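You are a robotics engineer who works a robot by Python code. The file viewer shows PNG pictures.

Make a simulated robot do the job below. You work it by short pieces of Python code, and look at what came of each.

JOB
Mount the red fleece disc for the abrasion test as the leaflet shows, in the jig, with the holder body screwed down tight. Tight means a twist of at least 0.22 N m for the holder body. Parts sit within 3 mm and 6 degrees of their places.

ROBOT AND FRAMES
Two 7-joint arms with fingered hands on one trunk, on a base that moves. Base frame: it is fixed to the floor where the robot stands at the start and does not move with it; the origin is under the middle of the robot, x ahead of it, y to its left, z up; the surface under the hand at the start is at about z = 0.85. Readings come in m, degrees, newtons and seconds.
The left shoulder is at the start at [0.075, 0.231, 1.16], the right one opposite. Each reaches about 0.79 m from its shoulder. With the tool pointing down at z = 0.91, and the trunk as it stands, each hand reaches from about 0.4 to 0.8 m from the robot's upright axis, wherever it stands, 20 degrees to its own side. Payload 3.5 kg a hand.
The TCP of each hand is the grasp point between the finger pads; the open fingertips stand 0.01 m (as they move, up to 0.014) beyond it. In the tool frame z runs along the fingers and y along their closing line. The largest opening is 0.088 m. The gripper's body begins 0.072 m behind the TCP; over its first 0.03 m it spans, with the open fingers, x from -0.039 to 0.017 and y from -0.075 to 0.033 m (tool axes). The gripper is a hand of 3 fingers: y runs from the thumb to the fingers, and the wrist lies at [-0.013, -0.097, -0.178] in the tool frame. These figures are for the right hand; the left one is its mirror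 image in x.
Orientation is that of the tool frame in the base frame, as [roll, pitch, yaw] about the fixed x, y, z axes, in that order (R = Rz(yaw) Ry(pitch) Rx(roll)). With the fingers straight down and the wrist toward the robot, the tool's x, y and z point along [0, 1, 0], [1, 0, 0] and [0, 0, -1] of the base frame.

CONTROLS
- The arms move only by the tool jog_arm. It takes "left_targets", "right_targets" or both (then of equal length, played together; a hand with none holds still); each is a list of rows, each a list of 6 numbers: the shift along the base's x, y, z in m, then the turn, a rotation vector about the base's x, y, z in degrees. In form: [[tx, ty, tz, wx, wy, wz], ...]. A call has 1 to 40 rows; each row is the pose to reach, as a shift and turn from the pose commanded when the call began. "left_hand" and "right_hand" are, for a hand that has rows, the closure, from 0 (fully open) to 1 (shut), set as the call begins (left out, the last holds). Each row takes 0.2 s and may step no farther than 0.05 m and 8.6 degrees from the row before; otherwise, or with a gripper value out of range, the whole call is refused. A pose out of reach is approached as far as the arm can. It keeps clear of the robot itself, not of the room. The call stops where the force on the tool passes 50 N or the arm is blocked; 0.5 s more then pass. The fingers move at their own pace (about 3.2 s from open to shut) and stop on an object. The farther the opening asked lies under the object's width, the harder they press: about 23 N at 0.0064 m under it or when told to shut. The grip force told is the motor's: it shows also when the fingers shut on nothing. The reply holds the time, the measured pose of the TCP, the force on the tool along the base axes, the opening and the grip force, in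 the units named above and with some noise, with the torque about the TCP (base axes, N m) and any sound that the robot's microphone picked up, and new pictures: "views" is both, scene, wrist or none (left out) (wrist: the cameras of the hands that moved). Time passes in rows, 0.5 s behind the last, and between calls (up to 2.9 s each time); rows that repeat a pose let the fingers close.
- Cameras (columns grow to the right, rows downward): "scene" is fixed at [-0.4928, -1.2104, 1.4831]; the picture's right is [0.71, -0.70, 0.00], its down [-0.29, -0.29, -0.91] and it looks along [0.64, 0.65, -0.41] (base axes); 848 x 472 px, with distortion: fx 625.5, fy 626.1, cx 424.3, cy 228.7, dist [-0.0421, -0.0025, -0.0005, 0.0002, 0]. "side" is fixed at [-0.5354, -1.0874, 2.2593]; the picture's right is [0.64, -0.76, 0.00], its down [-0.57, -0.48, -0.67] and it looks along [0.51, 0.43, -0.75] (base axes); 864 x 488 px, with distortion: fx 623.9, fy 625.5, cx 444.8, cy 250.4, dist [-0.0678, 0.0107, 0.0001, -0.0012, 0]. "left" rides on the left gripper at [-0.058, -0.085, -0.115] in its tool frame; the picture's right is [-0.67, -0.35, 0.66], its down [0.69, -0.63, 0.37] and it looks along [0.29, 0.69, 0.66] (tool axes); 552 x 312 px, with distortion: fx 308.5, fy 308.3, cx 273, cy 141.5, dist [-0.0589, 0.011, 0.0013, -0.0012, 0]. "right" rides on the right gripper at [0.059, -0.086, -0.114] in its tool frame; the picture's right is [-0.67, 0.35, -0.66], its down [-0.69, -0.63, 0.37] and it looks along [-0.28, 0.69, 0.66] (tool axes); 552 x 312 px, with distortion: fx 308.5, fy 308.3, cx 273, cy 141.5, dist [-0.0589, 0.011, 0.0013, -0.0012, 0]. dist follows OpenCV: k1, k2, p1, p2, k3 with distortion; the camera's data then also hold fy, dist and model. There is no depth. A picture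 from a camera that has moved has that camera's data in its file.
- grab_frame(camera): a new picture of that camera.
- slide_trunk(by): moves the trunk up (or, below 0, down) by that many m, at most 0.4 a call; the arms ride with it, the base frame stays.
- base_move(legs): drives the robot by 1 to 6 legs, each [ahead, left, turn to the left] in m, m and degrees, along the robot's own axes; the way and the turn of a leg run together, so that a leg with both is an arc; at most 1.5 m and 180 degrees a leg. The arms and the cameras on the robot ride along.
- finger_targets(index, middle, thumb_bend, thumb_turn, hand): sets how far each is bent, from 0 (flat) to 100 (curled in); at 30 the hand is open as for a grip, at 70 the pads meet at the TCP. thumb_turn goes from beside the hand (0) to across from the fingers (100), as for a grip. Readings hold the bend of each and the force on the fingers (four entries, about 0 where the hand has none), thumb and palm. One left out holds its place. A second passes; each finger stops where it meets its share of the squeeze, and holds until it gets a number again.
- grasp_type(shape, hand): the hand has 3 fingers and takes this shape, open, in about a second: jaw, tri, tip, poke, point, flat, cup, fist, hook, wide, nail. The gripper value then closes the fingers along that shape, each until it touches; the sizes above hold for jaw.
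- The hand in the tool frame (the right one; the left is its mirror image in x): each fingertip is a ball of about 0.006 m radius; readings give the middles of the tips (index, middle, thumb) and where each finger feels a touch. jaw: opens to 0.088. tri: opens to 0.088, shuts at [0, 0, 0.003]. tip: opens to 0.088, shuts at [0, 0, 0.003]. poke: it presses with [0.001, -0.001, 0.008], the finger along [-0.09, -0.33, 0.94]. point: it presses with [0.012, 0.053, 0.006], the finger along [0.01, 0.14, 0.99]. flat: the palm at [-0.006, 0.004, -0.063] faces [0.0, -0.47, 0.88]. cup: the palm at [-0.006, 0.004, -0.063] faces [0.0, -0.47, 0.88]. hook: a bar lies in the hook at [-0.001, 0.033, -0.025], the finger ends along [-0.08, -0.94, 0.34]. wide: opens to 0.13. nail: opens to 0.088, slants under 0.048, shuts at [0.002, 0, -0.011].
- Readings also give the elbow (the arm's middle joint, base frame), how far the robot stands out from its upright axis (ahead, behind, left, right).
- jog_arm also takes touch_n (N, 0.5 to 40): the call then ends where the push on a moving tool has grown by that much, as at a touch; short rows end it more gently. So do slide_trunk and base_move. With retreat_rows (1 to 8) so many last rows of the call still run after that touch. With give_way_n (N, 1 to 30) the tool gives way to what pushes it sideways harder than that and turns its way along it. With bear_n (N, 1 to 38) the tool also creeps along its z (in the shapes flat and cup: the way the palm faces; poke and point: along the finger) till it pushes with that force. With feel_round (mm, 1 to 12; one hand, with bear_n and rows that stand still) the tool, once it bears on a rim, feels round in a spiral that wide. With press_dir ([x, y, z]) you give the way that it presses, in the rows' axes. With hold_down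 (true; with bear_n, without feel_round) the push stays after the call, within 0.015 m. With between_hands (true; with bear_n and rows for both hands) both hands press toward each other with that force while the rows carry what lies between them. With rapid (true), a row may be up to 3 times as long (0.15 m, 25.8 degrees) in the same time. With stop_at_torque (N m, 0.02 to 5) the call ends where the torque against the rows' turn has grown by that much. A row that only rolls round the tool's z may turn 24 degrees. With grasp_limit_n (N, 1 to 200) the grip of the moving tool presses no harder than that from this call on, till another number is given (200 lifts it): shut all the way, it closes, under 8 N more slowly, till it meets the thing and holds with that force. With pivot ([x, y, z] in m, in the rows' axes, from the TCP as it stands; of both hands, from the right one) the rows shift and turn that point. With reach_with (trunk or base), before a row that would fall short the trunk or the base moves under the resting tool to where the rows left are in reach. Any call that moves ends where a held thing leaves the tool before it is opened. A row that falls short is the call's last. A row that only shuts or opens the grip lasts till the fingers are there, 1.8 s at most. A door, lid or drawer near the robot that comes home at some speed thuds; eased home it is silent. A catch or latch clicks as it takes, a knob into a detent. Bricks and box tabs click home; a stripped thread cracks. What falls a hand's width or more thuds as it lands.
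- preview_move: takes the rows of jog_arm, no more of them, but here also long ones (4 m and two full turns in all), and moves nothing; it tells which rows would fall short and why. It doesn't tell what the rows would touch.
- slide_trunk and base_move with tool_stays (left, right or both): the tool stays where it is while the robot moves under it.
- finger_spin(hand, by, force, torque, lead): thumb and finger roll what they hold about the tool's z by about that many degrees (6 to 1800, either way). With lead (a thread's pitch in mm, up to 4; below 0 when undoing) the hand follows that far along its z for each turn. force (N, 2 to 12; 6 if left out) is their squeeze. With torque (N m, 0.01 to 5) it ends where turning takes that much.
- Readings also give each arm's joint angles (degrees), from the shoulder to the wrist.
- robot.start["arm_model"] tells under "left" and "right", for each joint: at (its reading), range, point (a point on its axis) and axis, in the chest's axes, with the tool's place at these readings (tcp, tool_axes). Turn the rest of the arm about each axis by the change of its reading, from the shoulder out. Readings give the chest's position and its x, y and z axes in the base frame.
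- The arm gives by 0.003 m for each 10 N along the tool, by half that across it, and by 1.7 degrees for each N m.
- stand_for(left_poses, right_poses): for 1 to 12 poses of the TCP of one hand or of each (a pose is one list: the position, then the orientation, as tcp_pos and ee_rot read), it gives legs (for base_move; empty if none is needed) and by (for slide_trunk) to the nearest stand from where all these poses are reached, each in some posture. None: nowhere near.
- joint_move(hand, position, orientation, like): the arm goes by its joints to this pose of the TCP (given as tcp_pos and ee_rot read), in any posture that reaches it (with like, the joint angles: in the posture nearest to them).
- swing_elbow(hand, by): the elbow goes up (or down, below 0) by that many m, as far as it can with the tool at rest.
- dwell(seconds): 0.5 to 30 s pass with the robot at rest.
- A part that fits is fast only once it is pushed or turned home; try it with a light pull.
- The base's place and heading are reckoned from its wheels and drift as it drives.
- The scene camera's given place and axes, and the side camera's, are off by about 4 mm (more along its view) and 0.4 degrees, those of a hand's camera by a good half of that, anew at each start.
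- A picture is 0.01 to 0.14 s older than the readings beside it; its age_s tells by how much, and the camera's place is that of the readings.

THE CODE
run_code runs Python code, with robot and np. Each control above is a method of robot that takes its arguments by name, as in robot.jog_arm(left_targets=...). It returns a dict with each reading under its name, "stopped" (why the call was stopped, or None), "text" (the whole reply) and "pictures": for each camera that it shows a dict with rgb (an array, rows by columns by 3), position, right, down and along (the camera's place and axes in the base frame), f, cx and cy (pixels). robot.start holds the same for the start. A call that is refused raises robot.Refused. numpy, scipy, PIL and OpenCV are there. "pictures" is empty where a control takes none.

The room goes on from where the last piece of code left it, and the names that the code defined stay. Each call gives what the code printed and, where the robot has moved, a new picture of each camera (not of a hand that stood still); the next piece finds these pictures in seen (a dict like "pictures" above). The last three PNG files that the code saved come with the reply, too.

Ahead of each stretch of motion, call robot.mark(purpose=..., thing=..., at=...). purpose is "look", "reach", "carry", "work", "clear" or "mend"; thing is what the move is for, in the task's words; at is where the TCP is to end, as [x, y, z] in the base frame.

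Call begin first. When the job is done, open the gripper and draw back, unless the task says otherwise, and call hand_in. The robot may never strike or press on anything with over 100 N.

Request:
begin()

```text
The code runs in /workdir/runs/start0.
time: 0.0
left_tcp_pos: [0.4438, -0.0367, 1.1832]
left_ee_rot: [-179.9, 0.0, 89.9]
left_wrist_force: [0.1, 1.0, 0.1]
left_wrist_torque: [0.03, 0.01, 0.0]
left_width: 0.0874
left_finger_force: 0.0
left_shape: jaw
left_bend: [30.0, 30.0, 30.0, 97.0]
left_finger forces: [0.0, 0.0, 0.0, 0.0, 0.0, 0.0]
left_fingertips: [[-0.005, 0.0501, 0.0023], [0.0097, 0.0503, 0.0031], [0.0002, -0.0498, 0.0011]]
left_joint angles: [132.7, 41.0, -78.2, 100.3, 125.1, -108.1, 123.2]
left_elbow: [0.3122, 0.2626, 1.3439]
right_tcp_pos: [0.3364, -0.4626, 1.1426]
right_ee_rot: [180.0, -0.1, 90.0]
right_wrist_force: [-0.3, 0.4, 0.6]
right_wrist_torque: [-0.03, 0.01, 0.03]
right_width: 0.0878
right_finger_force: 0.1
right_shape: jaw
right_bend: [30.0, 30.0, 30.0, 97.0]
right_finger forces: [0.1, 0.1, 0.0, 0.1, 0.0, 0.0]
right_fingertips: [[0.0053, 0.0487, 0.0024], [-0.0089, 0.0499, 0.0031], [-0.0003, -0.0493, 0.0016]]
right_joint angles: [65.2, 146.8, -53.9, 120.7, 145.8, -58.8, 14.4]
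right_elbow: [-0.0484, -0.4495, 1.3187]
trunk travel left (down, up): [-0.213, 0.241]
robot x, y, heading: [-0.0007, 0.0014, 0.2]
stands out: [0.509, 0.23, 0.316, 0.535]
chest position: [0.0182, -0.0021, 1.1354]
chest axes: [[0.9878, 0.0002, -0.1558], [0.0, 1.0, 0.0015], [0.1558, -0.0015, 0.9878]]
at 0 s; pictures: scene, right, left, side
```

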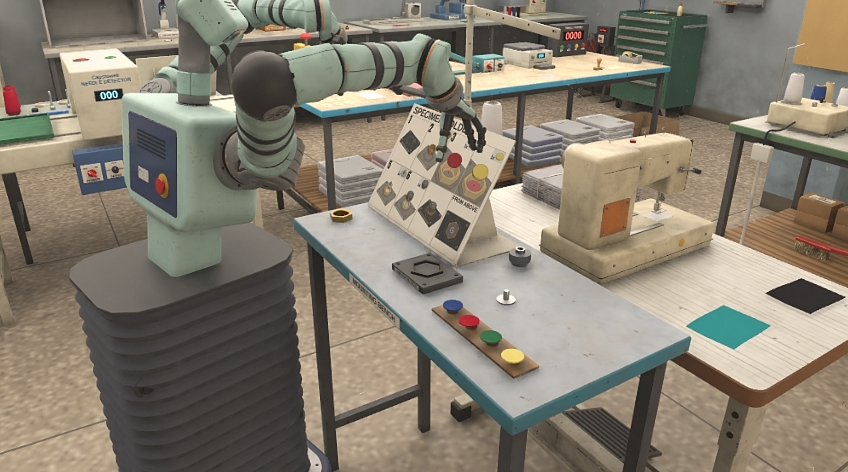

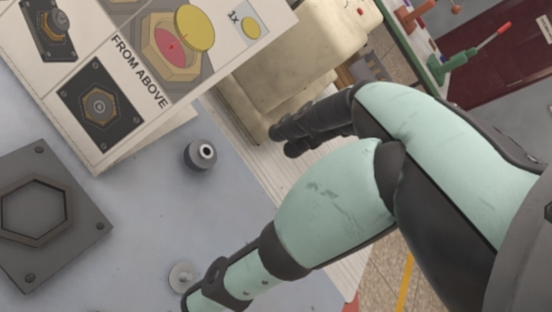

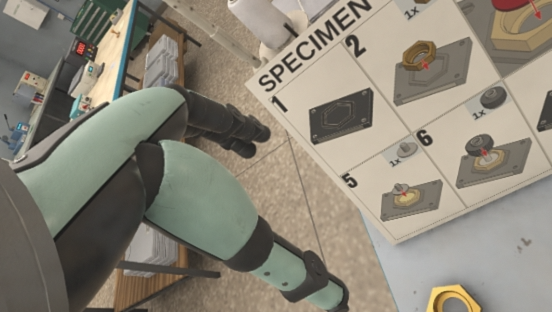

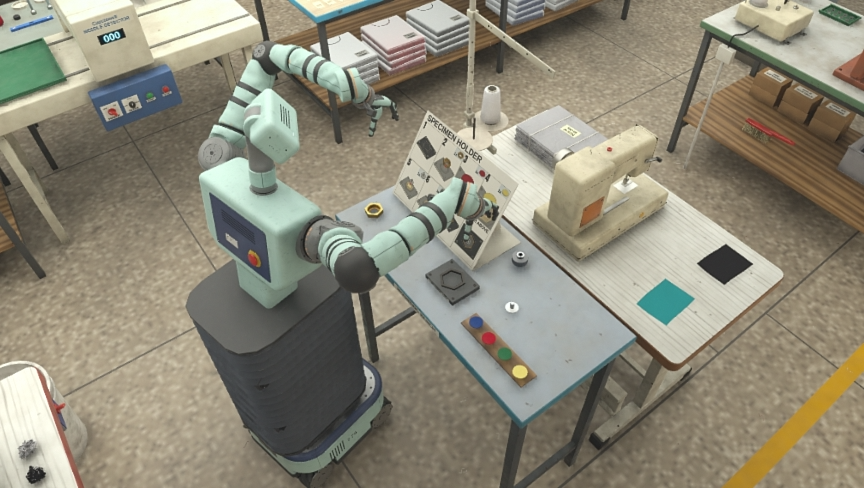

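```python
import cv2, numpy as np
from PIL import Image
P=robot.start['pictures']
for k,v in P.items():
    print(k,{a:(b if a!='rgb' else b.shape) for a,b in v.items()})
def crop(img,x0,y0,x1,y1,s,name):
    c=img[y0:y1,x0:x1]
    c=cv2.resize(c,None,fx=s,fy=s,interpolation=cv2.INTER_CUBIC)
    Image.fromarray(c).save(name)
crop(P['scene']['rgb'],350,90,540,280,5,'a.png')
crop(P['right']['rgb'],0,0,300,312,3.5,'b.png')
crop(P['left']['rgb'],240,0,552,312,3.5,'c.png')
print(robot.start['arm_model'])
```

```text
scene {'position': array([-0.4928, -1.2104,  1.4831]), 'right': array([ 0.7141, -0.7   ,  0.    ]), 'down': array([-0.2857, -0.2914, -0.9129]), 'along': array([ 0.6391,  0.6519, -0.4081]), 'f': 625.5, 'cx': 424.3, 'cy': 228.7, 'fy': 626.1, 'dist': array([-0.0421, -0.0025, -0.0005,  0.0002,  0.    ]), 'model': 'radial', 'age_s': 0.089, 'rgb': (472, 848, 3)}
right {'position': array([ 0.2516, -0.4045,  1.2571]), 'right': array([ 0.3496, -0.6708,  0.6541]), 'down': array([-0.6288, -0.6855, -0.367 ]), 'along': array([ 0.6946, -0.283 , -0.6615]), 'f': 308.5, 'cx': 273.0, 'cy': 141.5, 'fy': 308.3, 'dist': array([-0.0589,  0.011 ,  0.0013, -0.0012,  0.    ]), 'model': 'radial', 'age_s': 0.075, 'rgb': (312, 552, 3)}
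left {'position': array([ 0.3603, -0.0969,  1.2979]), 'right': array([-0.3488, -0.6689, -0.6565]), 'down': array([-0.6303,  0.6858, -0.3639]), 'along': array([ 0.6935,  0.2869, -0.6608]), 'f': 308.5, 'cx': 273.0, 'cy': 141.5, 'fy': 308.3, 'dist': array([-0.0589,  0.011 ,  0.0013, -0.0012,  0.    ]), 'model': 'radial', 'age_s': 0.096, 'rgb': (312, 552, 3)}
side {'position': array([-0.5354, -1.0874,  2.2593]), 'right': array([ 0.6447, -0.7644,  0.    ]), 'down': array([-0.5704, -0.481 , -0.6657]), 'along': array([ 0.5089,  0.4292, -0.7462]), 'f': 623.9, 'cx': 444.8, 'cy': 250.4, 'fy': 625.5, 'dist': array([-0.0678,  0.0107,  0.0001, -0.0012,  0.    ]), 'model': 'radial', 'age_s': 0.093, 'rgb': (488, 864, 3)}
{'left': {'at': [132.66, 41.04, -78.2, 100.26, 125.11, -108.08, 123.19], 'range': [[-66.0, 170.0], [-23.0, 147.0], [-147.0, 147.0], [2.0, 144.0], [-164.0, 164.0], [-164.0, 164.0], [-172.0, 172.0]], 'point': [[0.0375, 0.1747, 0.0007], [0.0521, 0.2323, 0.0325], [0.1127, 0.2507, 0.0969], [0.2586, 0.2654, 0.2511], [0.2812, 0.1747, 0.2728], [0.287, -0.0196, 0.2743], [0.3266, -0.0196, 0.2361]], 'axis': [[0.0004, -0.9558, -0.2941], [-0.6792, -0.2161, 0.7014], [-0.6711, -0.204, -0.7127], [0.7256, 0.0163, -0.6879], [-0.0299, 0.9995, -0.0078], [-0.8633, 0.4732, -0.1753], [-0.7196, 0.0014, 0.6944]], 'slides': [False, False, False, False, False, False, False], 'tcp': [0.4106, -0.0326, 0.1139], 'tool_axes': [[-0.0005, 1.0, -0.0024], [0.9876, 0.0008, 0.1568], [0.1568, -0.0023, -0.9876]]}, 'right': {'at': [65.19, 146.76, -53.91, 120.7, 145.81, -58.83, 14.38], 'range': [[-66.0, 170.0], [-23.0, 147.0], [-147.0, 147.0], [2.0, 144.0], [-164.0, 164.0], [-164.0, 164.0], [-172.0, 172.0]], 'point': [[0.0374, -0.1713, 0.0012], [0.0555, -0.2353, 0.0123], [0.0031, -0.2946, 0.056], [-0.0956, -0.4449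, 0.1698], [-0.0071, -0.4688, 0.198], [0.1861, -0.4723, 0.2196], [0.2257, -0.4723, 0.1814]], 'axis': [[-0.0008, -0.9549, 0.2969], [-0.4178, -0.2694, -0.8677], [-0.5794, -0.6566, 0.4829], [-0.0746, 0.6327, 0.7708], [0.9937, -0.0178, 0.1108], [0.5097, -0.8388, -0.1913], [0.7198, -0.0006, -0.6942]], 'slides': [False, False, False, False, False, False, False], 'tcp': [0.3097, -0.4598, 0.0591], 'tool_axes': [[-0.0004, 1.0, -0.0013], [0.9876, 0.0006, 0.157], [0.157, -0.0012, -0.9876]]}}
at 0 s; pictures: a.png, b.png, c.png
```

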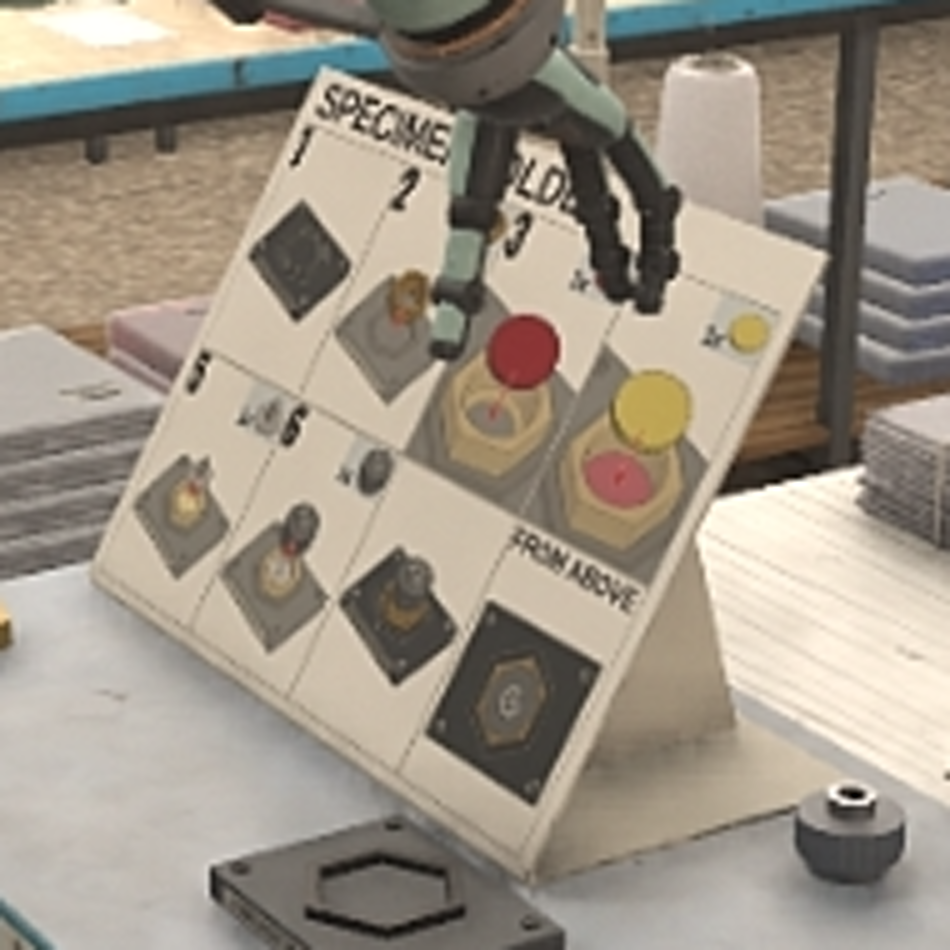

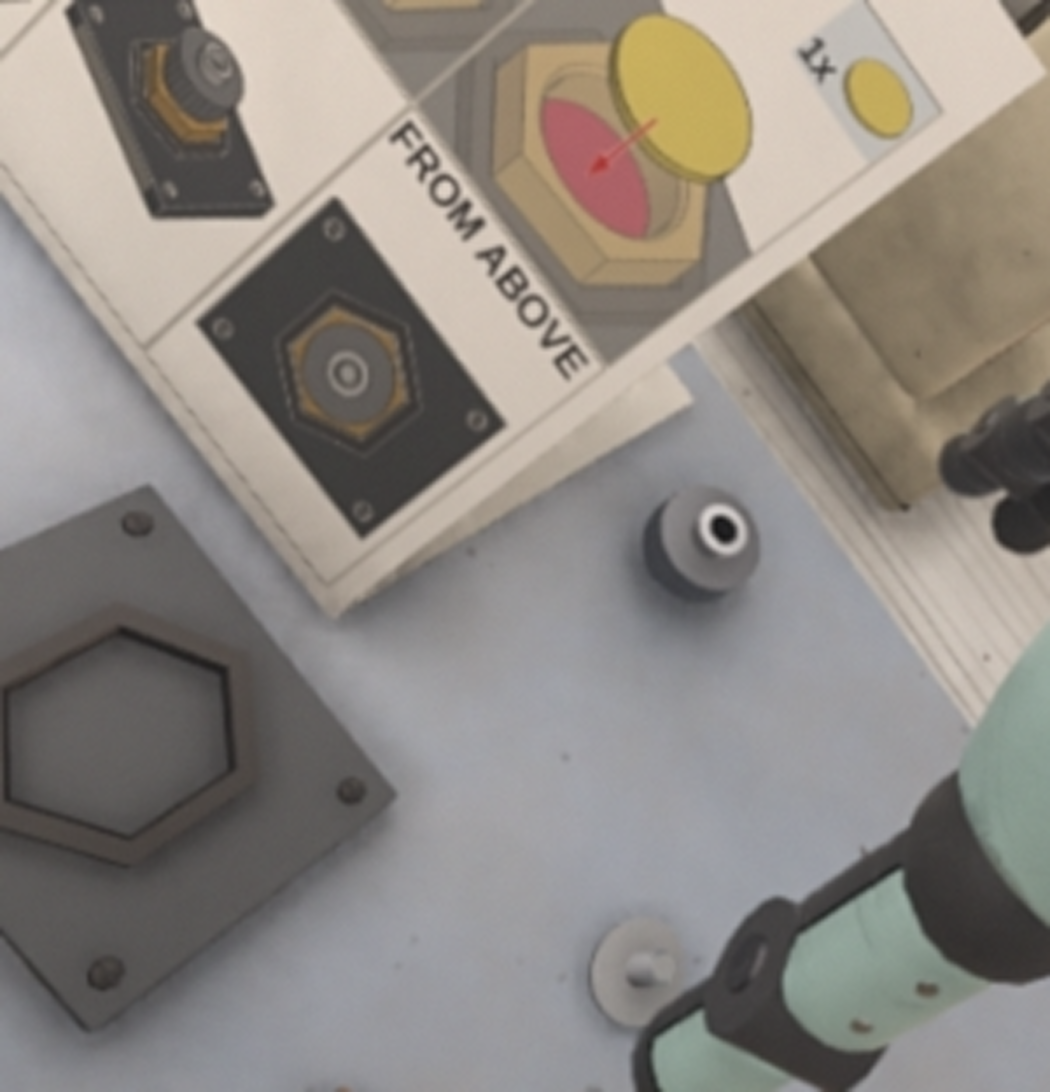

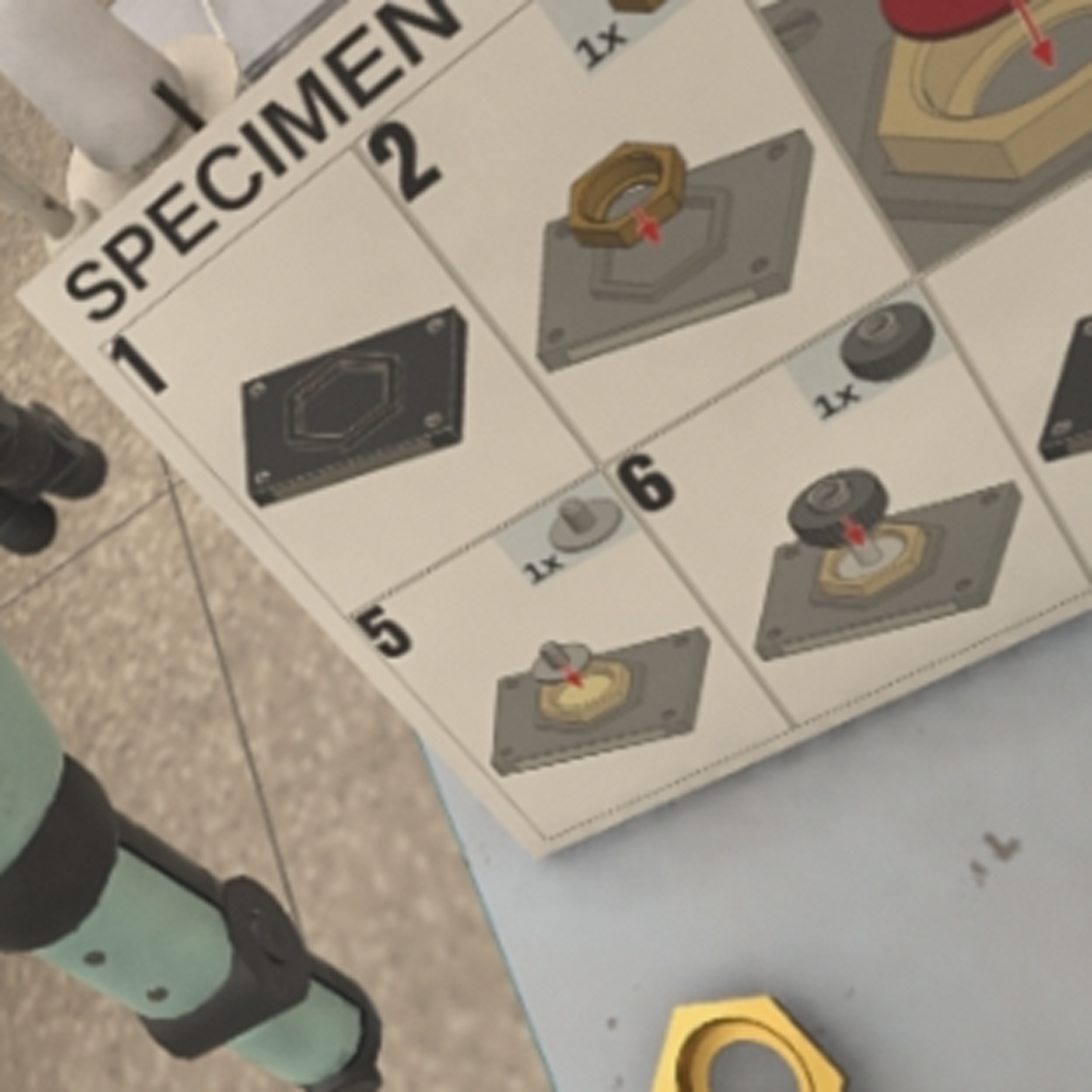

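```python
def grab(cam,n=4):
    fr=[robot.grab_frame(camera=cam) for i in range(n)]
    ps=[f['pictures'][cam] for f in fr]
    p=dict(ps[-1])
    p['rgb']=np.clip(np.mean([q['rgb'].astype(float) for q in ps],0)+0.5,0,255).astype(np.uint8)
    for k in ['position','right','down','along']:
        p[k]=np.mean([q[k] for q in ps],0)
    return p
r=robot.grab_frame(camera='scene'); print(r.keys()); print(r['text'])
S0={c:grab(c,6) for c in ['scene','side','left','right']}
crop(S0['scene']['rgb'],380,235,560,390,6,'a.png')
crop(S0['side']['rgb'],410,240,560,400,6,'b.png')
crop(S0['scene']['rgb'],310,190,380,240,12,'c.png')
```

```text
dict_keys(['stopped', 'text', 'taken', 'pictures'])
taken
at 0 s; pictures: a.png, b.png, c.png
```

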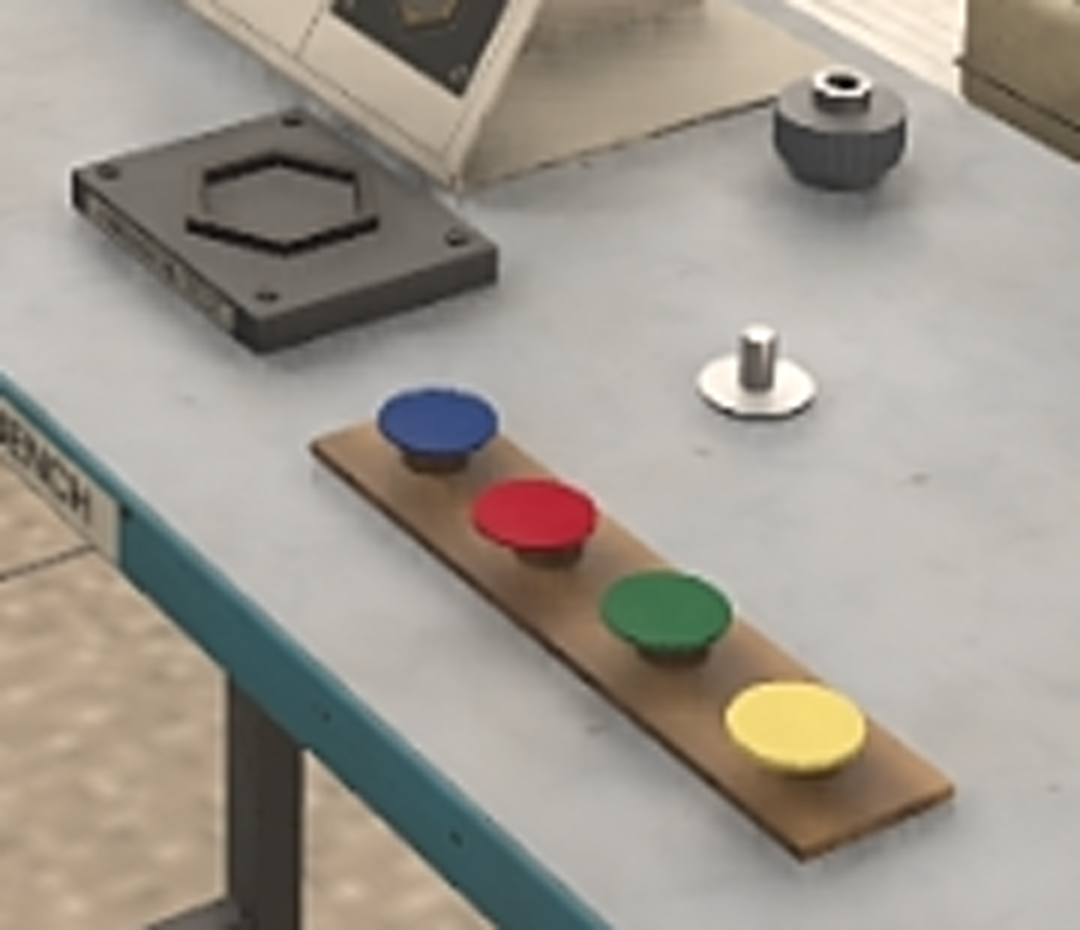

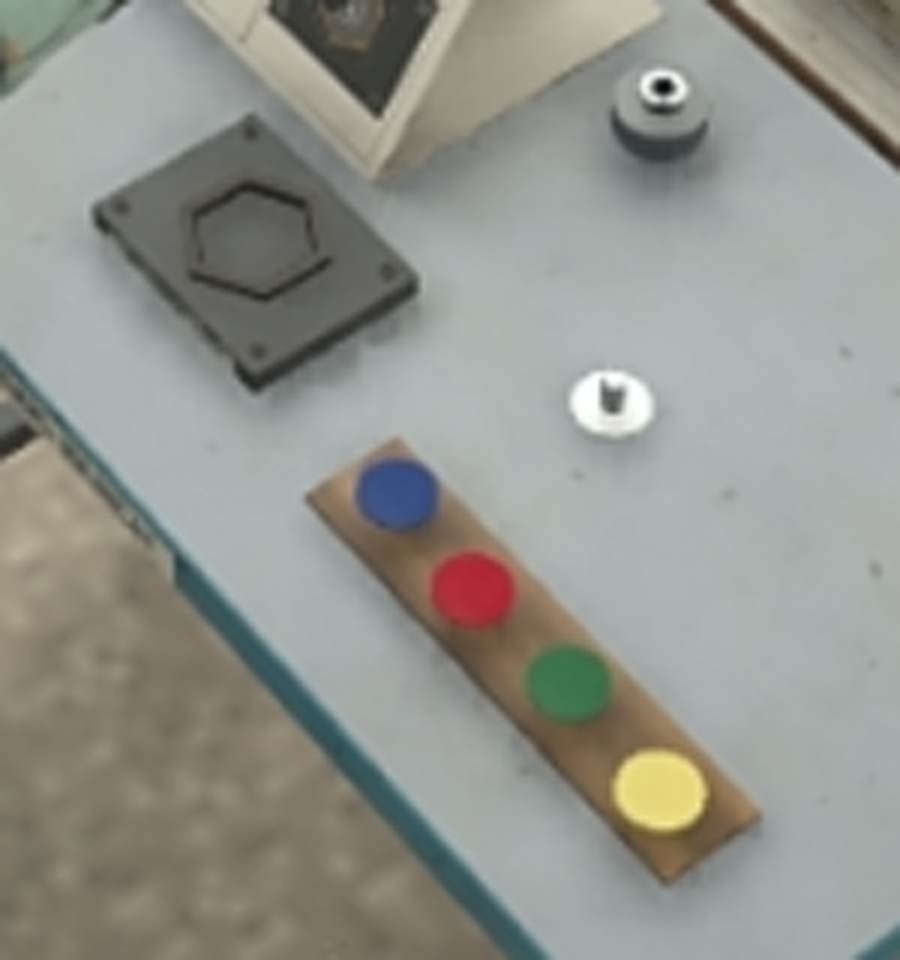

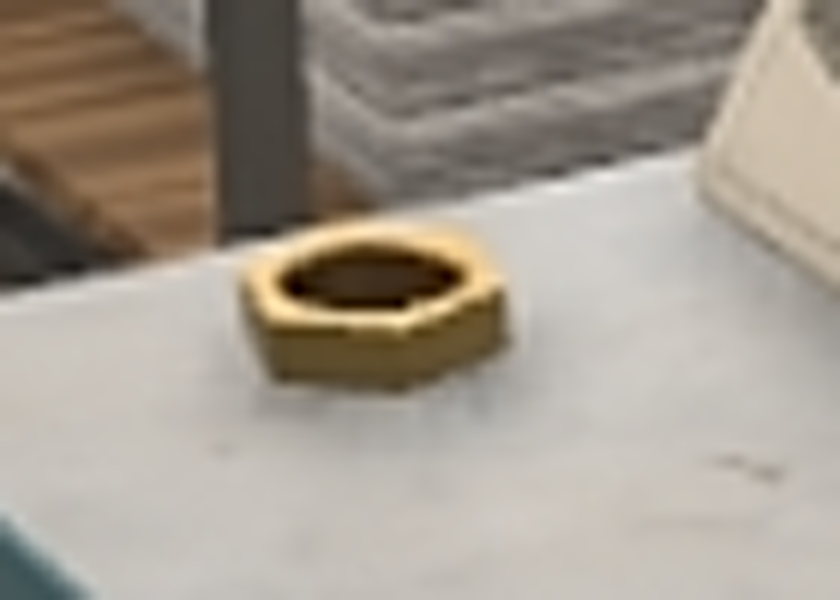

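```python
from scipy.spatial.transform import Rotation as Rot
from scipy.optimize import least_squares
np.set_printoptions(precision=4,suppress=True,linewidth=160)
def KK(p): return np.array([[p['f'],0,p['cx']],[0,p['fy'],p['cy']],[0,0,1.]])
def RR(p):
    M=np.array([p['right'],p['down'],p['along']],float)
    u,s,vt=np.linalg.svd(M); return u@vt
def ray(p,uv):
    n=cv2.undistortPoints(np.array(uv,float).reshape(-1,1,2),KK(p),np.array(p['dist'])).reshape(-1,2)
    d=np.c_[n,np.ones(len(n))]@RR(p)
    return d/np.linalg.norm(d,axis=1)[:,None]
def onz(p,uv,z):
    d=ray(p,uv); o=np.array(p['position'])
    t=(z-o[2])/d[:,2]
    return o+d*t[:,None]
def proj(p,X):
    X=np.array(X,float).reshape(-1,3)
    c=(X-np.array(p['position']))@RR(p).T
    uv,_=cv2.projectPoints(c,np.zeros(3),np.zeros(3),KK(p),np.array(p['dist']))
    return uv.reshape(-1,2)
def tri(obs):
    A=np.zeros((3,3));b=np.zeros(3)
    L=[]
    for p,uv in obs:
        d=ray(p,uv)[0];o=np.array(p['position']);M=np.eye(3)-np.outer(d,d)
        A+=M;b+=M@o;L.append((M,o))
    X=np.linalg.solve(A,b)
    return X,np.array([np.linalg.norm(M@(X-o)) for M,o in L])
def c2(x,y,x0,y0,s): return [x0+(x+0.5)/s-0.5,y0+(y+0.5)/s-0.5]
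sc,sd,lf,rt=S0['scene'],S0['side'],S0['left'],S0['right']
A=lambda x,y:c2(x,y,380,235,6); B=lambda x,y:c2(x,y,410,240,6); Cc=lambda x,y:c2(x,y,0,0,3.5)
pts={'screwFL':[(sc,A(293,119)),(sd,B(250,131)),(rt,Cc(137,522))],
'screwFR':[(sc,A(457,235)),(sd,B(388,271)),(rt,Cc(351,790))],
'screwNR':[(sc,A(266,294)),(sd,B(258,350)),(rt,Cc(106,972))],
'screwNL':[(sc,A(110,171)),(sd,B(121,206))],
'bodytop':[(sc,A(842,81)),(sd,B(662,87)),(rt,Cc(722,528))],
'pintop':[(sc,A(759,331)),(sd,B(612,379)),(rt,Cc(659,966))],
'leafcorner':[(sc,A(456,190)),(sd,B(374,180)),(rt,Cc(334,616))],
'blue':[(sc,A(438,421)),(sd,B(397,493))],
'red':[(sc,A(535,513)),(sd,B(473,588))],
'green':[(sc,A(667,609)),(sd,B(569,682))],
'yellow':[(sc,A(795,723)),(sd,B(660,789))],
'nut':[(sc,c2(373,274,310,190,12)),(sd,[373.5,208])],
}
for k,o in pts.items():
    print(k,*tri(o), tri(o[:2])[0])
crop(sd['rgb'],345,185,405,235,14,'a.png')
crop(lf['rgb'],410,262,500,312,12,'b.png')
crop(rt['rgb'],0,130,130,305,7,'c.png')
```

```text
screwFL [ 0.3881 -0.329   0.8657] [0.0035 0.005  0.0019] [ 0.3951 -0.323   0.8596]
screwFR [ 0.3632 -0.4349  0.8668] [0.0033 0.0045 0.0015] [ 0.3689 -0.4306  0.8616]
screwNR [ 0.2872 -0.4177  0.8665] [0.0035 0.0046 0.0013] [ 0.2928 -0.413   0.8608]
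screwNL [ 0.3183 -0.3058  0.8592] [0.0035 0.0035] [ 0.3183 -0.3058  0.8592]
bodytop [ 0.5277 -0.4751  0.8845] [0.004  0.0048 0.0018] [ 0.5359 -0.4695  0.878 ]
pintop [ 0.3761 -0.5568  0.8727] [0.0025 0.0044 0.0021] [ 0.3832 -0.5526  0.8667]
leafcorner [ 0.4104 -0.3904  0.8522] [0.004  0.0064 0.003 ] [ 0.4231 -0.38    0.8407]
blue [ 0.2691 -0.5149  0.8643] [0.0033 0.0033] [ 0.2691 -0.5149  0.8643]
red [ 0.2508 -0.5726  0.8642] [0.0032 0.0032] [ 0.2508 -0.5726  0.8642]
green [ 0.239  -0.6347  0.8645] [0.003 0.003] [ 0.239  -0.6347  0.8645]
yellow [ 0.221  -0.6964  0.8645] [0.003 0.003] [ 0.221  -0.6964  0.8645]
nut [0.4069 0.0118 0.8589] [0.0047 0.0047] [0.4069 0.0118 0.8589]
at 0 s; pictures: a.png, b.png, c.png
```

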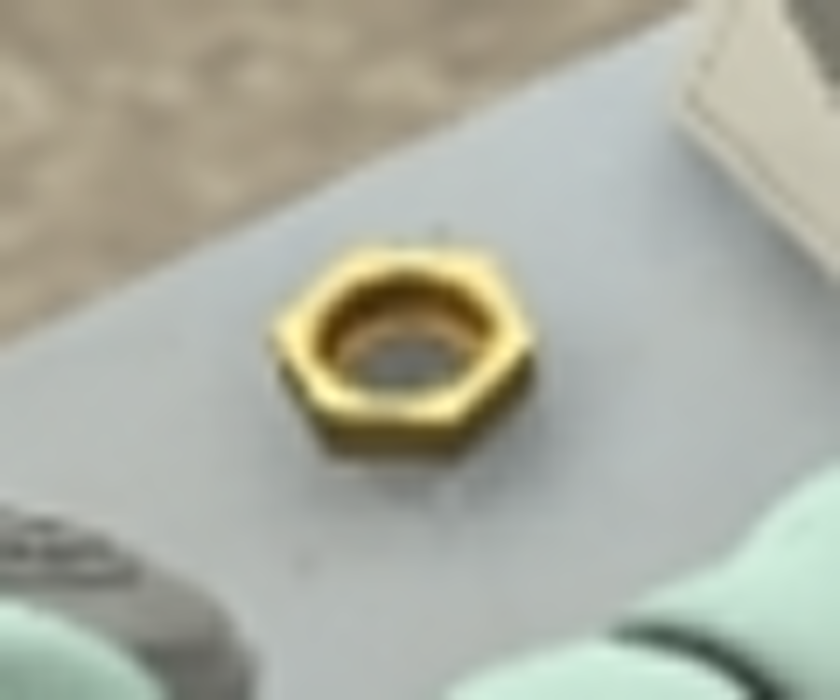

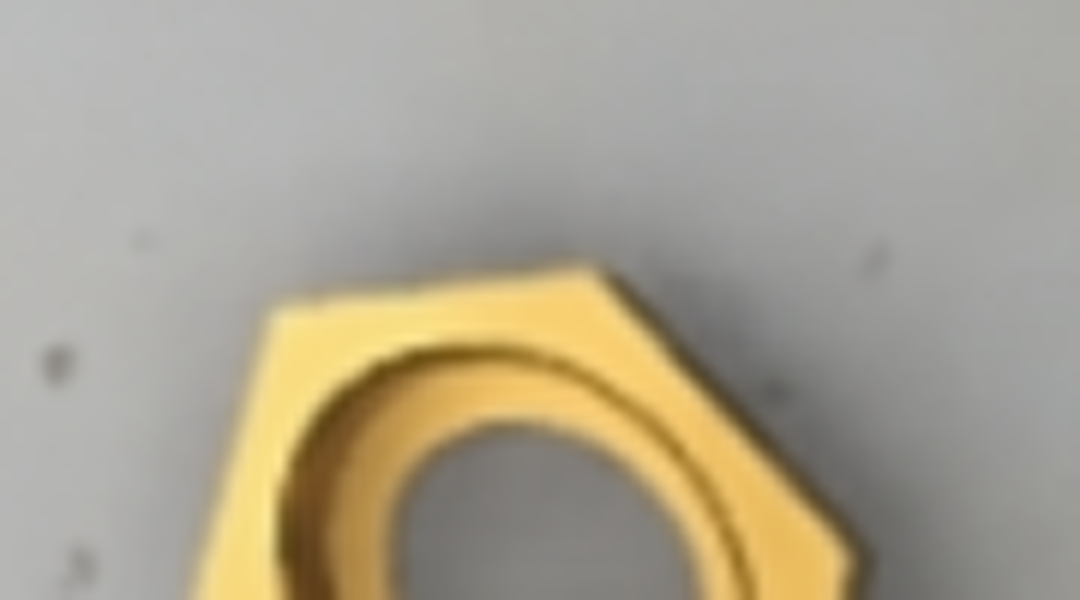

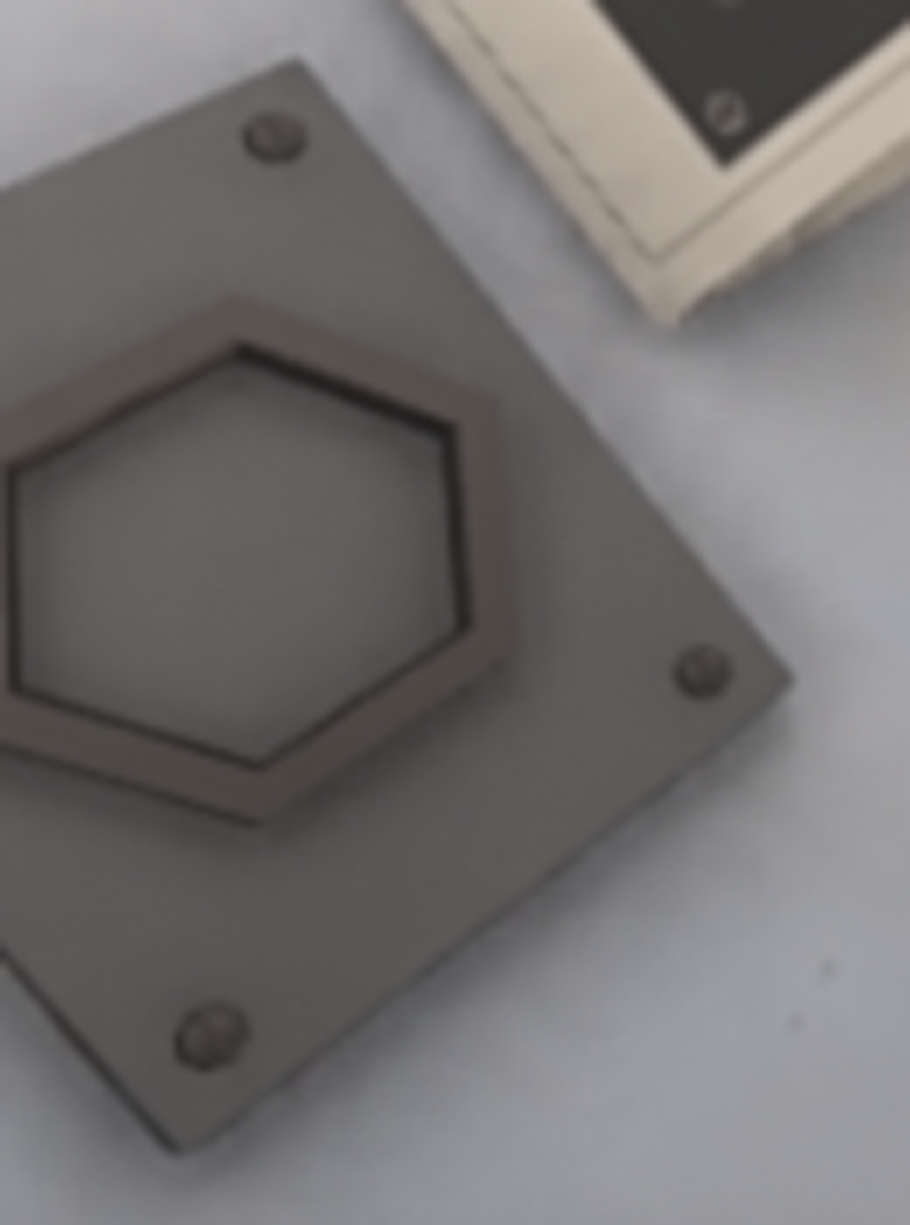

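```python
def cropm(p,x0,y0,x1,y1,s,name,P3=None,lines=None,gain=1.0,gamma=1.0):
    img=p['rgb'][y0:y1,x0:x1].astype(float)
    img=np.clip(255*((img*gain/255).clip(0,1))**gamma,0,255).astype(np.uint8)
    c=cv2.resize(img,None,fx=s,fy=s,interpolation=cv2.INTER_CUBIC).copy()
    f=lambda uv:((np.array(uv)-[x0,y0]+0.5)*s-0.5)
    if P3 is not None:
        for uv in proj(p,P3):
            q=f(uv); cv2.drawMarker(c,(int(round(q[0])),int(round(q[1]))),(255,0,255),cv2.MARKER_CROSS,9,1)
    if lines is not None:
        for L in lines:
            q=f(proj(p,L)); cv2.polylines(c,[np.round(q*16).astype(np.int32)],False,(0,255,0),1,cv2.LINE_AA,4)
    if name: Image.fromarray(c).save(name)
    return c
def pose(r,h): return np.array(r[h+'_tcp_pos']),Rot.from_euler('xyz',r[h+'_ee_rot'],degrees=True).as_matrix()
def tips(r,h):
    p,R=pose(r,h); return p+np.array(r[h+'_fingertips'])@R.T
st=robot.start
print([k for k in st.keys()])
T=np.r_[tips(st,'left'),tips(st,'right')]
cropm(sc,400,90,520,180,9,'a.png',T)
cropm(sd,350,80,530,280,5,'b.png',T)
cropm(sc,280,170,720,450,2.5,'c.png')
```

```text
['stopped', 'text', 'time', 'left_tcp_pos', 'left_ee_rot', 'left_wrist_force', 'left_wrist_torque', 'left_width', 'left_finger_force', 'left_shape', 'left_bend', 'left_finger forces', 'left_fingertips', 'left_joint angles', 'left_elbow', 'right_tcp_pos', 'right_ee_rot', 'right_wrist_force', 'right_wrist_torque', 'right_width', 'right_finger_force', 'right_shape', 'right_bend', 'right_finger forces', 'right_fingertips', 'right_joint angles', 'right_elbow', 'trunk travel left (down, up)', 'robot x, y, heading', 'stands out', 'chest position', 'chest axes', 'pictures', 'arm_model']
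at 0 s; pictures: a.png, b.png, c.png
```

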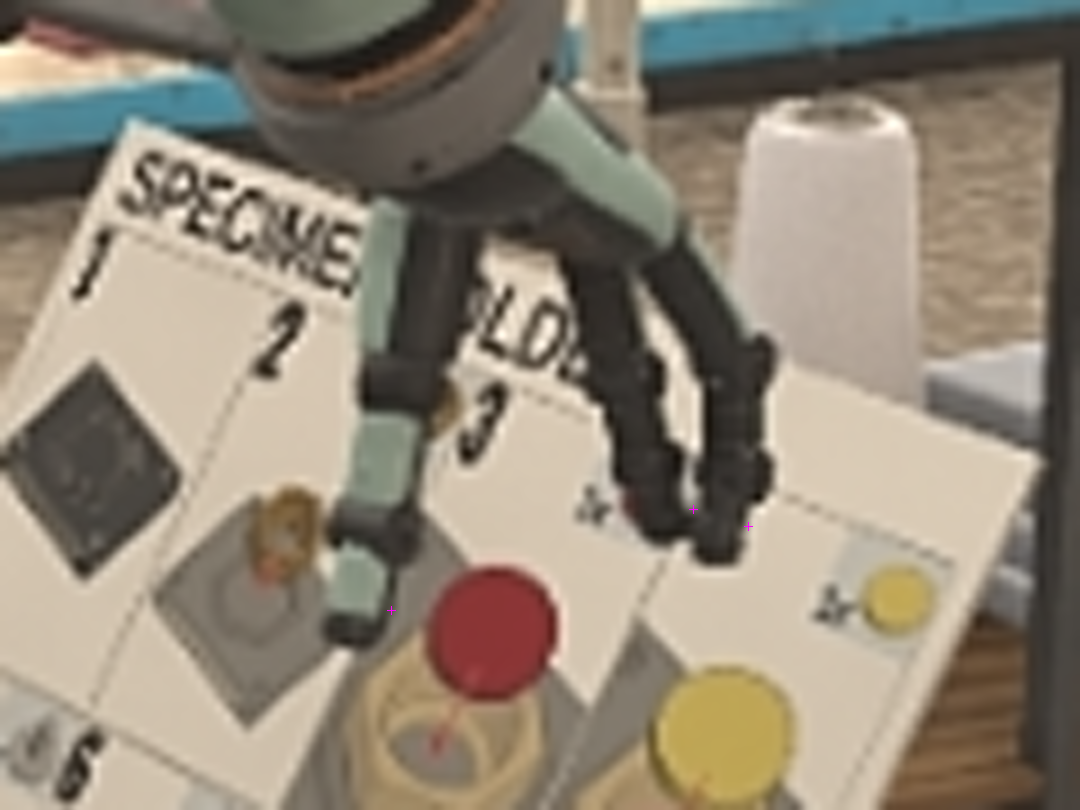

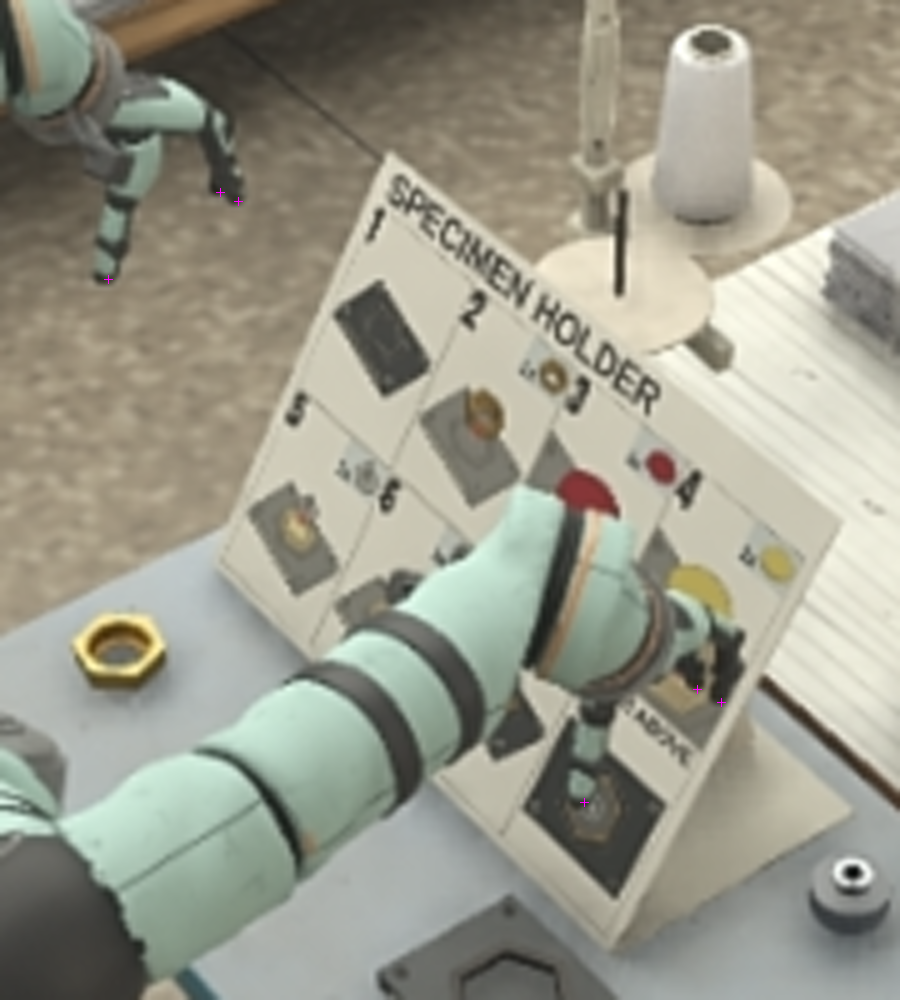

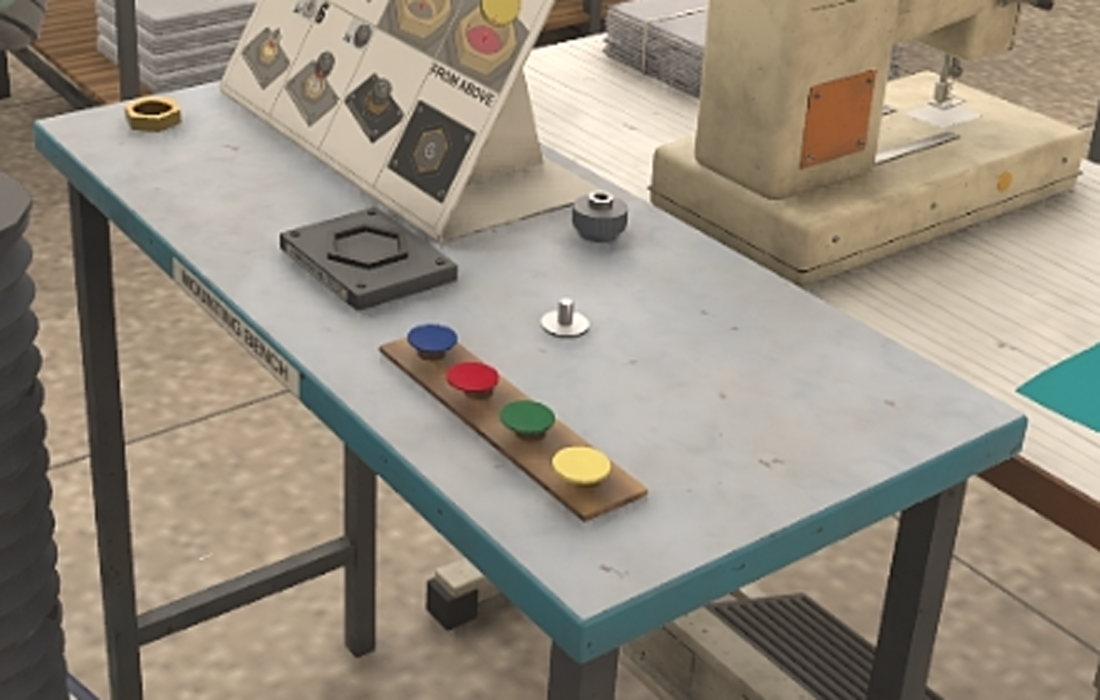

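```python
D=lambda x,y:c2(x,y,400,90,9); E=lambda x,y:c2(x,y,350,80,5); F=lambda x,y:c2(x,y,350,90,5); G=lambda x,y:c2(x,y,240,0,3.5)
H=lambda x,y:c2(x,y,0,130,7); I=lambda x,y:c2(x,y,410,262,12); J=lambda x,y:c2(x,y,345,185,14); Kc=lambda x,y:c2(x,y,310,190,12); Lc=lambda x,y:c2(x,y,280,170,2.5)
OBS={'screwFL':[('scene',A(293,119)),('side',B(250,131)),('right',H(275,137))],
'screwFR':[('scene',A(457,235)),('side',B(388,271)),('right',H(703,671))],
'screwNR':[('scene',A(266,294)),('side',B(258,350)),('right',H(211,1036))],
'screwNL':[('scene',A(110,171)),('side',B(121,206))],
'bodytop':[('scene',A(842,81)),('side',B(662,87)),('right',Cc(722,528))],
'pintop':[('scene',A(759,331)),('side',B(612,379)),('right',Cc(659,966))],
'leafBR':[('scene',A(456,190)),('side',B(374,180)),('right',H(668,325))],
'leafTR':[('scene',D(1042,458)),('side',E(842,521)),('right',Cc(1046,71))],
'leafTL':[('scene',D(133,119)),('side',E(389,153)),('left',G(15,293))],
'leafBL':[('scene',F(90,577)),('side',E(215,568)),('left',G(540,858))],
'yel1x':[('scene',D(898,599)),('side',E(777,564)),('right',Cc(880,96))],
'blue':[('scene',A(438,421)),('side',B(397,493))],
'red':[('scene',A(535,513)),('side',B(473,588))],
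'green':[('scene',A(667,609)),('side',B(569,682))],
'yellow':[('scene',A(795,723)),('side',B(660,789))],
'nutc':[('scene',Kc(373,274)),('side',J(405,332))],
'nut1':[('side',J(490,250)),('left',I(593,264))],
'nut2':[('side',J(358,245)),('left',I(272,308))],
'nut3':[('side',J(538,338)),('left',I(859,555)),('scene',Kc(506,278))],
'nut4':[('side',J(452,422)),('scene',Kc(408,326))],
'nut5':[('side',J(315,418)),('scene',Kc(272,320))],
'hexFL':[('scene',A(276,153)),('side',B(243,181)),('right',H(240,341))],
'hexN':[('scene',A(285,243)),('side',B(266,295))],
}
KNOWN=[('scene',D(354,622),T[5]),('scene',D(717,539),T[4]),('side',E(106,272),T[2]),('side',E(582,792),T[5]),('side',E(719,692),T[4]),('side',E(234,193),T[0])]
cams=['scene','side','left','right']
def adj(p,x):
    q=dict(p); Rm=Rot.from_rotvec(x[3:6]).as_matrix()
    q['position']=np.array(p['position'])+x[:3]
    for k in ['right','down','along']: q[k]=Rm@np.array(p[k])
    return q
names=list(OBS)
X0=np.array([tri([(S0[c],uv) for c,uv in OBS[n]])[0] for n in names])
def res(x):
    cs={c:adj(S0[c],x[6*i:6*i+6]) for i,c in enumerate(cams)}
    X=x[24:].reshape(-1,3); r=[]
    for i,c in enumerate(cams):
        s=1 if i<2 else 0.55
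        r+=list(x[6*i:6*i+3]/(0.004*s))+list(x[6*i+3:6*i+6]/np.radians(0.3*s))
    for n,Xi in zip(names,X):
        for c,uv in OBS[n]: r+=list((proj(cs[c],Xi)[0]-uv)/0.4)
    for c,uv,Xi in KNOWN: r+=list((proj(cs[c],Xi)[0]-uv)/0.8)
    return np.array(r)
sol=least_squares(res,np.r_[np.zeros(24),X0.ravel()],loss='soft_l1')
print(sol.cost); 
for i,c in enumerate(cams): print(c,sol.x[6*i:6*i+3],np.degrees(sol.x[6*i+3:6*i+6]))
XX=dict(zip(names,sol.x[24:].reshape(-1,3)))
for n in names: print(n,XX[n])
CX={c:sol.x[6*i:6*i+6] for i,c in enumerate(cams)}
C0={c:adj(S0[c],CX[c]) for c in cams}
hx=onz(C0['right'],[H(240,341),H(457,427),H(472,628),H(260,769),H(10,692),H(8,466)],XX['hexFL'][2])
c=hx.mean(0); print('hex',c,np.linalg.norm(hx-c,axis=1),np.degrees(np.arctan2(*(hx-c)[:,1::-1].T)))
nx=onz(C0['side'],[J(358,245),J(490,250),J(538,338),J(452,422),J(315,418),J(272,330)],XX['nut3'][2])
c=nx.mean(0); print('nut',c,np.linalg.norm(nx-c,axis=1),np.degrees(np.arctan2(*(nx-c)[:,1::-1].T)))
print('table',onz(C0['scene'],[Lc(35,123),Lc(582,621),Lc(1026,416)],0.85))
```

```text
80.93552772800453
scene [ 0.0007 -0.0027  0.0008] [ 0.1832  0.0113 -0.256 ]
side [-0.0014  0.0002 -0.0013] [-0.0191  0.098  -0.1444]
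left [-0.0009 -0.0003 -0.001 ] [0.0107 0.0644 0.0162]
right [ 0.0019 -0.0036 -0.0005] [-0.0907 -0.046   0.013 ]
screwFL [ 0.3868 -0.3352  0.8697]
screwFR [ 0.3631 -0.4393  0.869 ]
screwNR [ 0.2877 -0.422   0.8687]
screwNL [ 0.3122 -0.3168  0.8683]
bodytop [ 0.5267 -0.48    0.8866]
pintop [ 0.376  -0.5606  0.874 ]
leafBR [ 0.4086 -0.3965  0.8548]
leafTR [ 0.5558 -0.4287  1.1141]
leafTL [ 0.6475 -0.022   1.1159]
leafBL [0.5018 0.0096 0.8567]
yel1x [ 0.5382 -0.4014  1.0773]
blue [ 0.2629 -0.5237  0.8728]
red [ 0.2445 -0.5809  0.8726]
green [ 0.2325 -0.6425  0.8728]
yellow [ 0.2143 -0.7036  0.8729]
nutc [ 0.3992 -0.0043  0.8698]
nut1 [ 0.4147 -0.035   0.9035]
nut2 [ 0.4311 -0.0024  0.8726]
nut3 [ 0.3887 -0.0346  0.8814]
nut4 [ 0.3857 -0.0332  0.8703]
nut5 [ 0.3681 -0.0084  0.8694]
hexFL [ 0.3592 -0.3556  0.8729]
hexN [ 0.3115 -0.407   0.8735]
hex [ 0.3377 -0.3788  0.8729] [0.0316 0.0317 0.0315 0.0314 0.0319 0.0314] [  46.7376  -13.2108  -72.6313 -133.1743  166.7925  107.4813]
nut [ 0.3915 -0.0138  0.8814] [0.0312 0.0319 0.0302 0.0308 0.0321 0.0299] [  64.014     6.9787  -52.9716 -115.4985 -173.7013  127.8569]
table [[ 0.314   0.086   0.85  ]
 [ 0.1149 -0.7839  0.85  ]
 [ 0.5134 -0.8778  0.85  ]]
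at 0 s; pictures: none, as the robot has not moved
```

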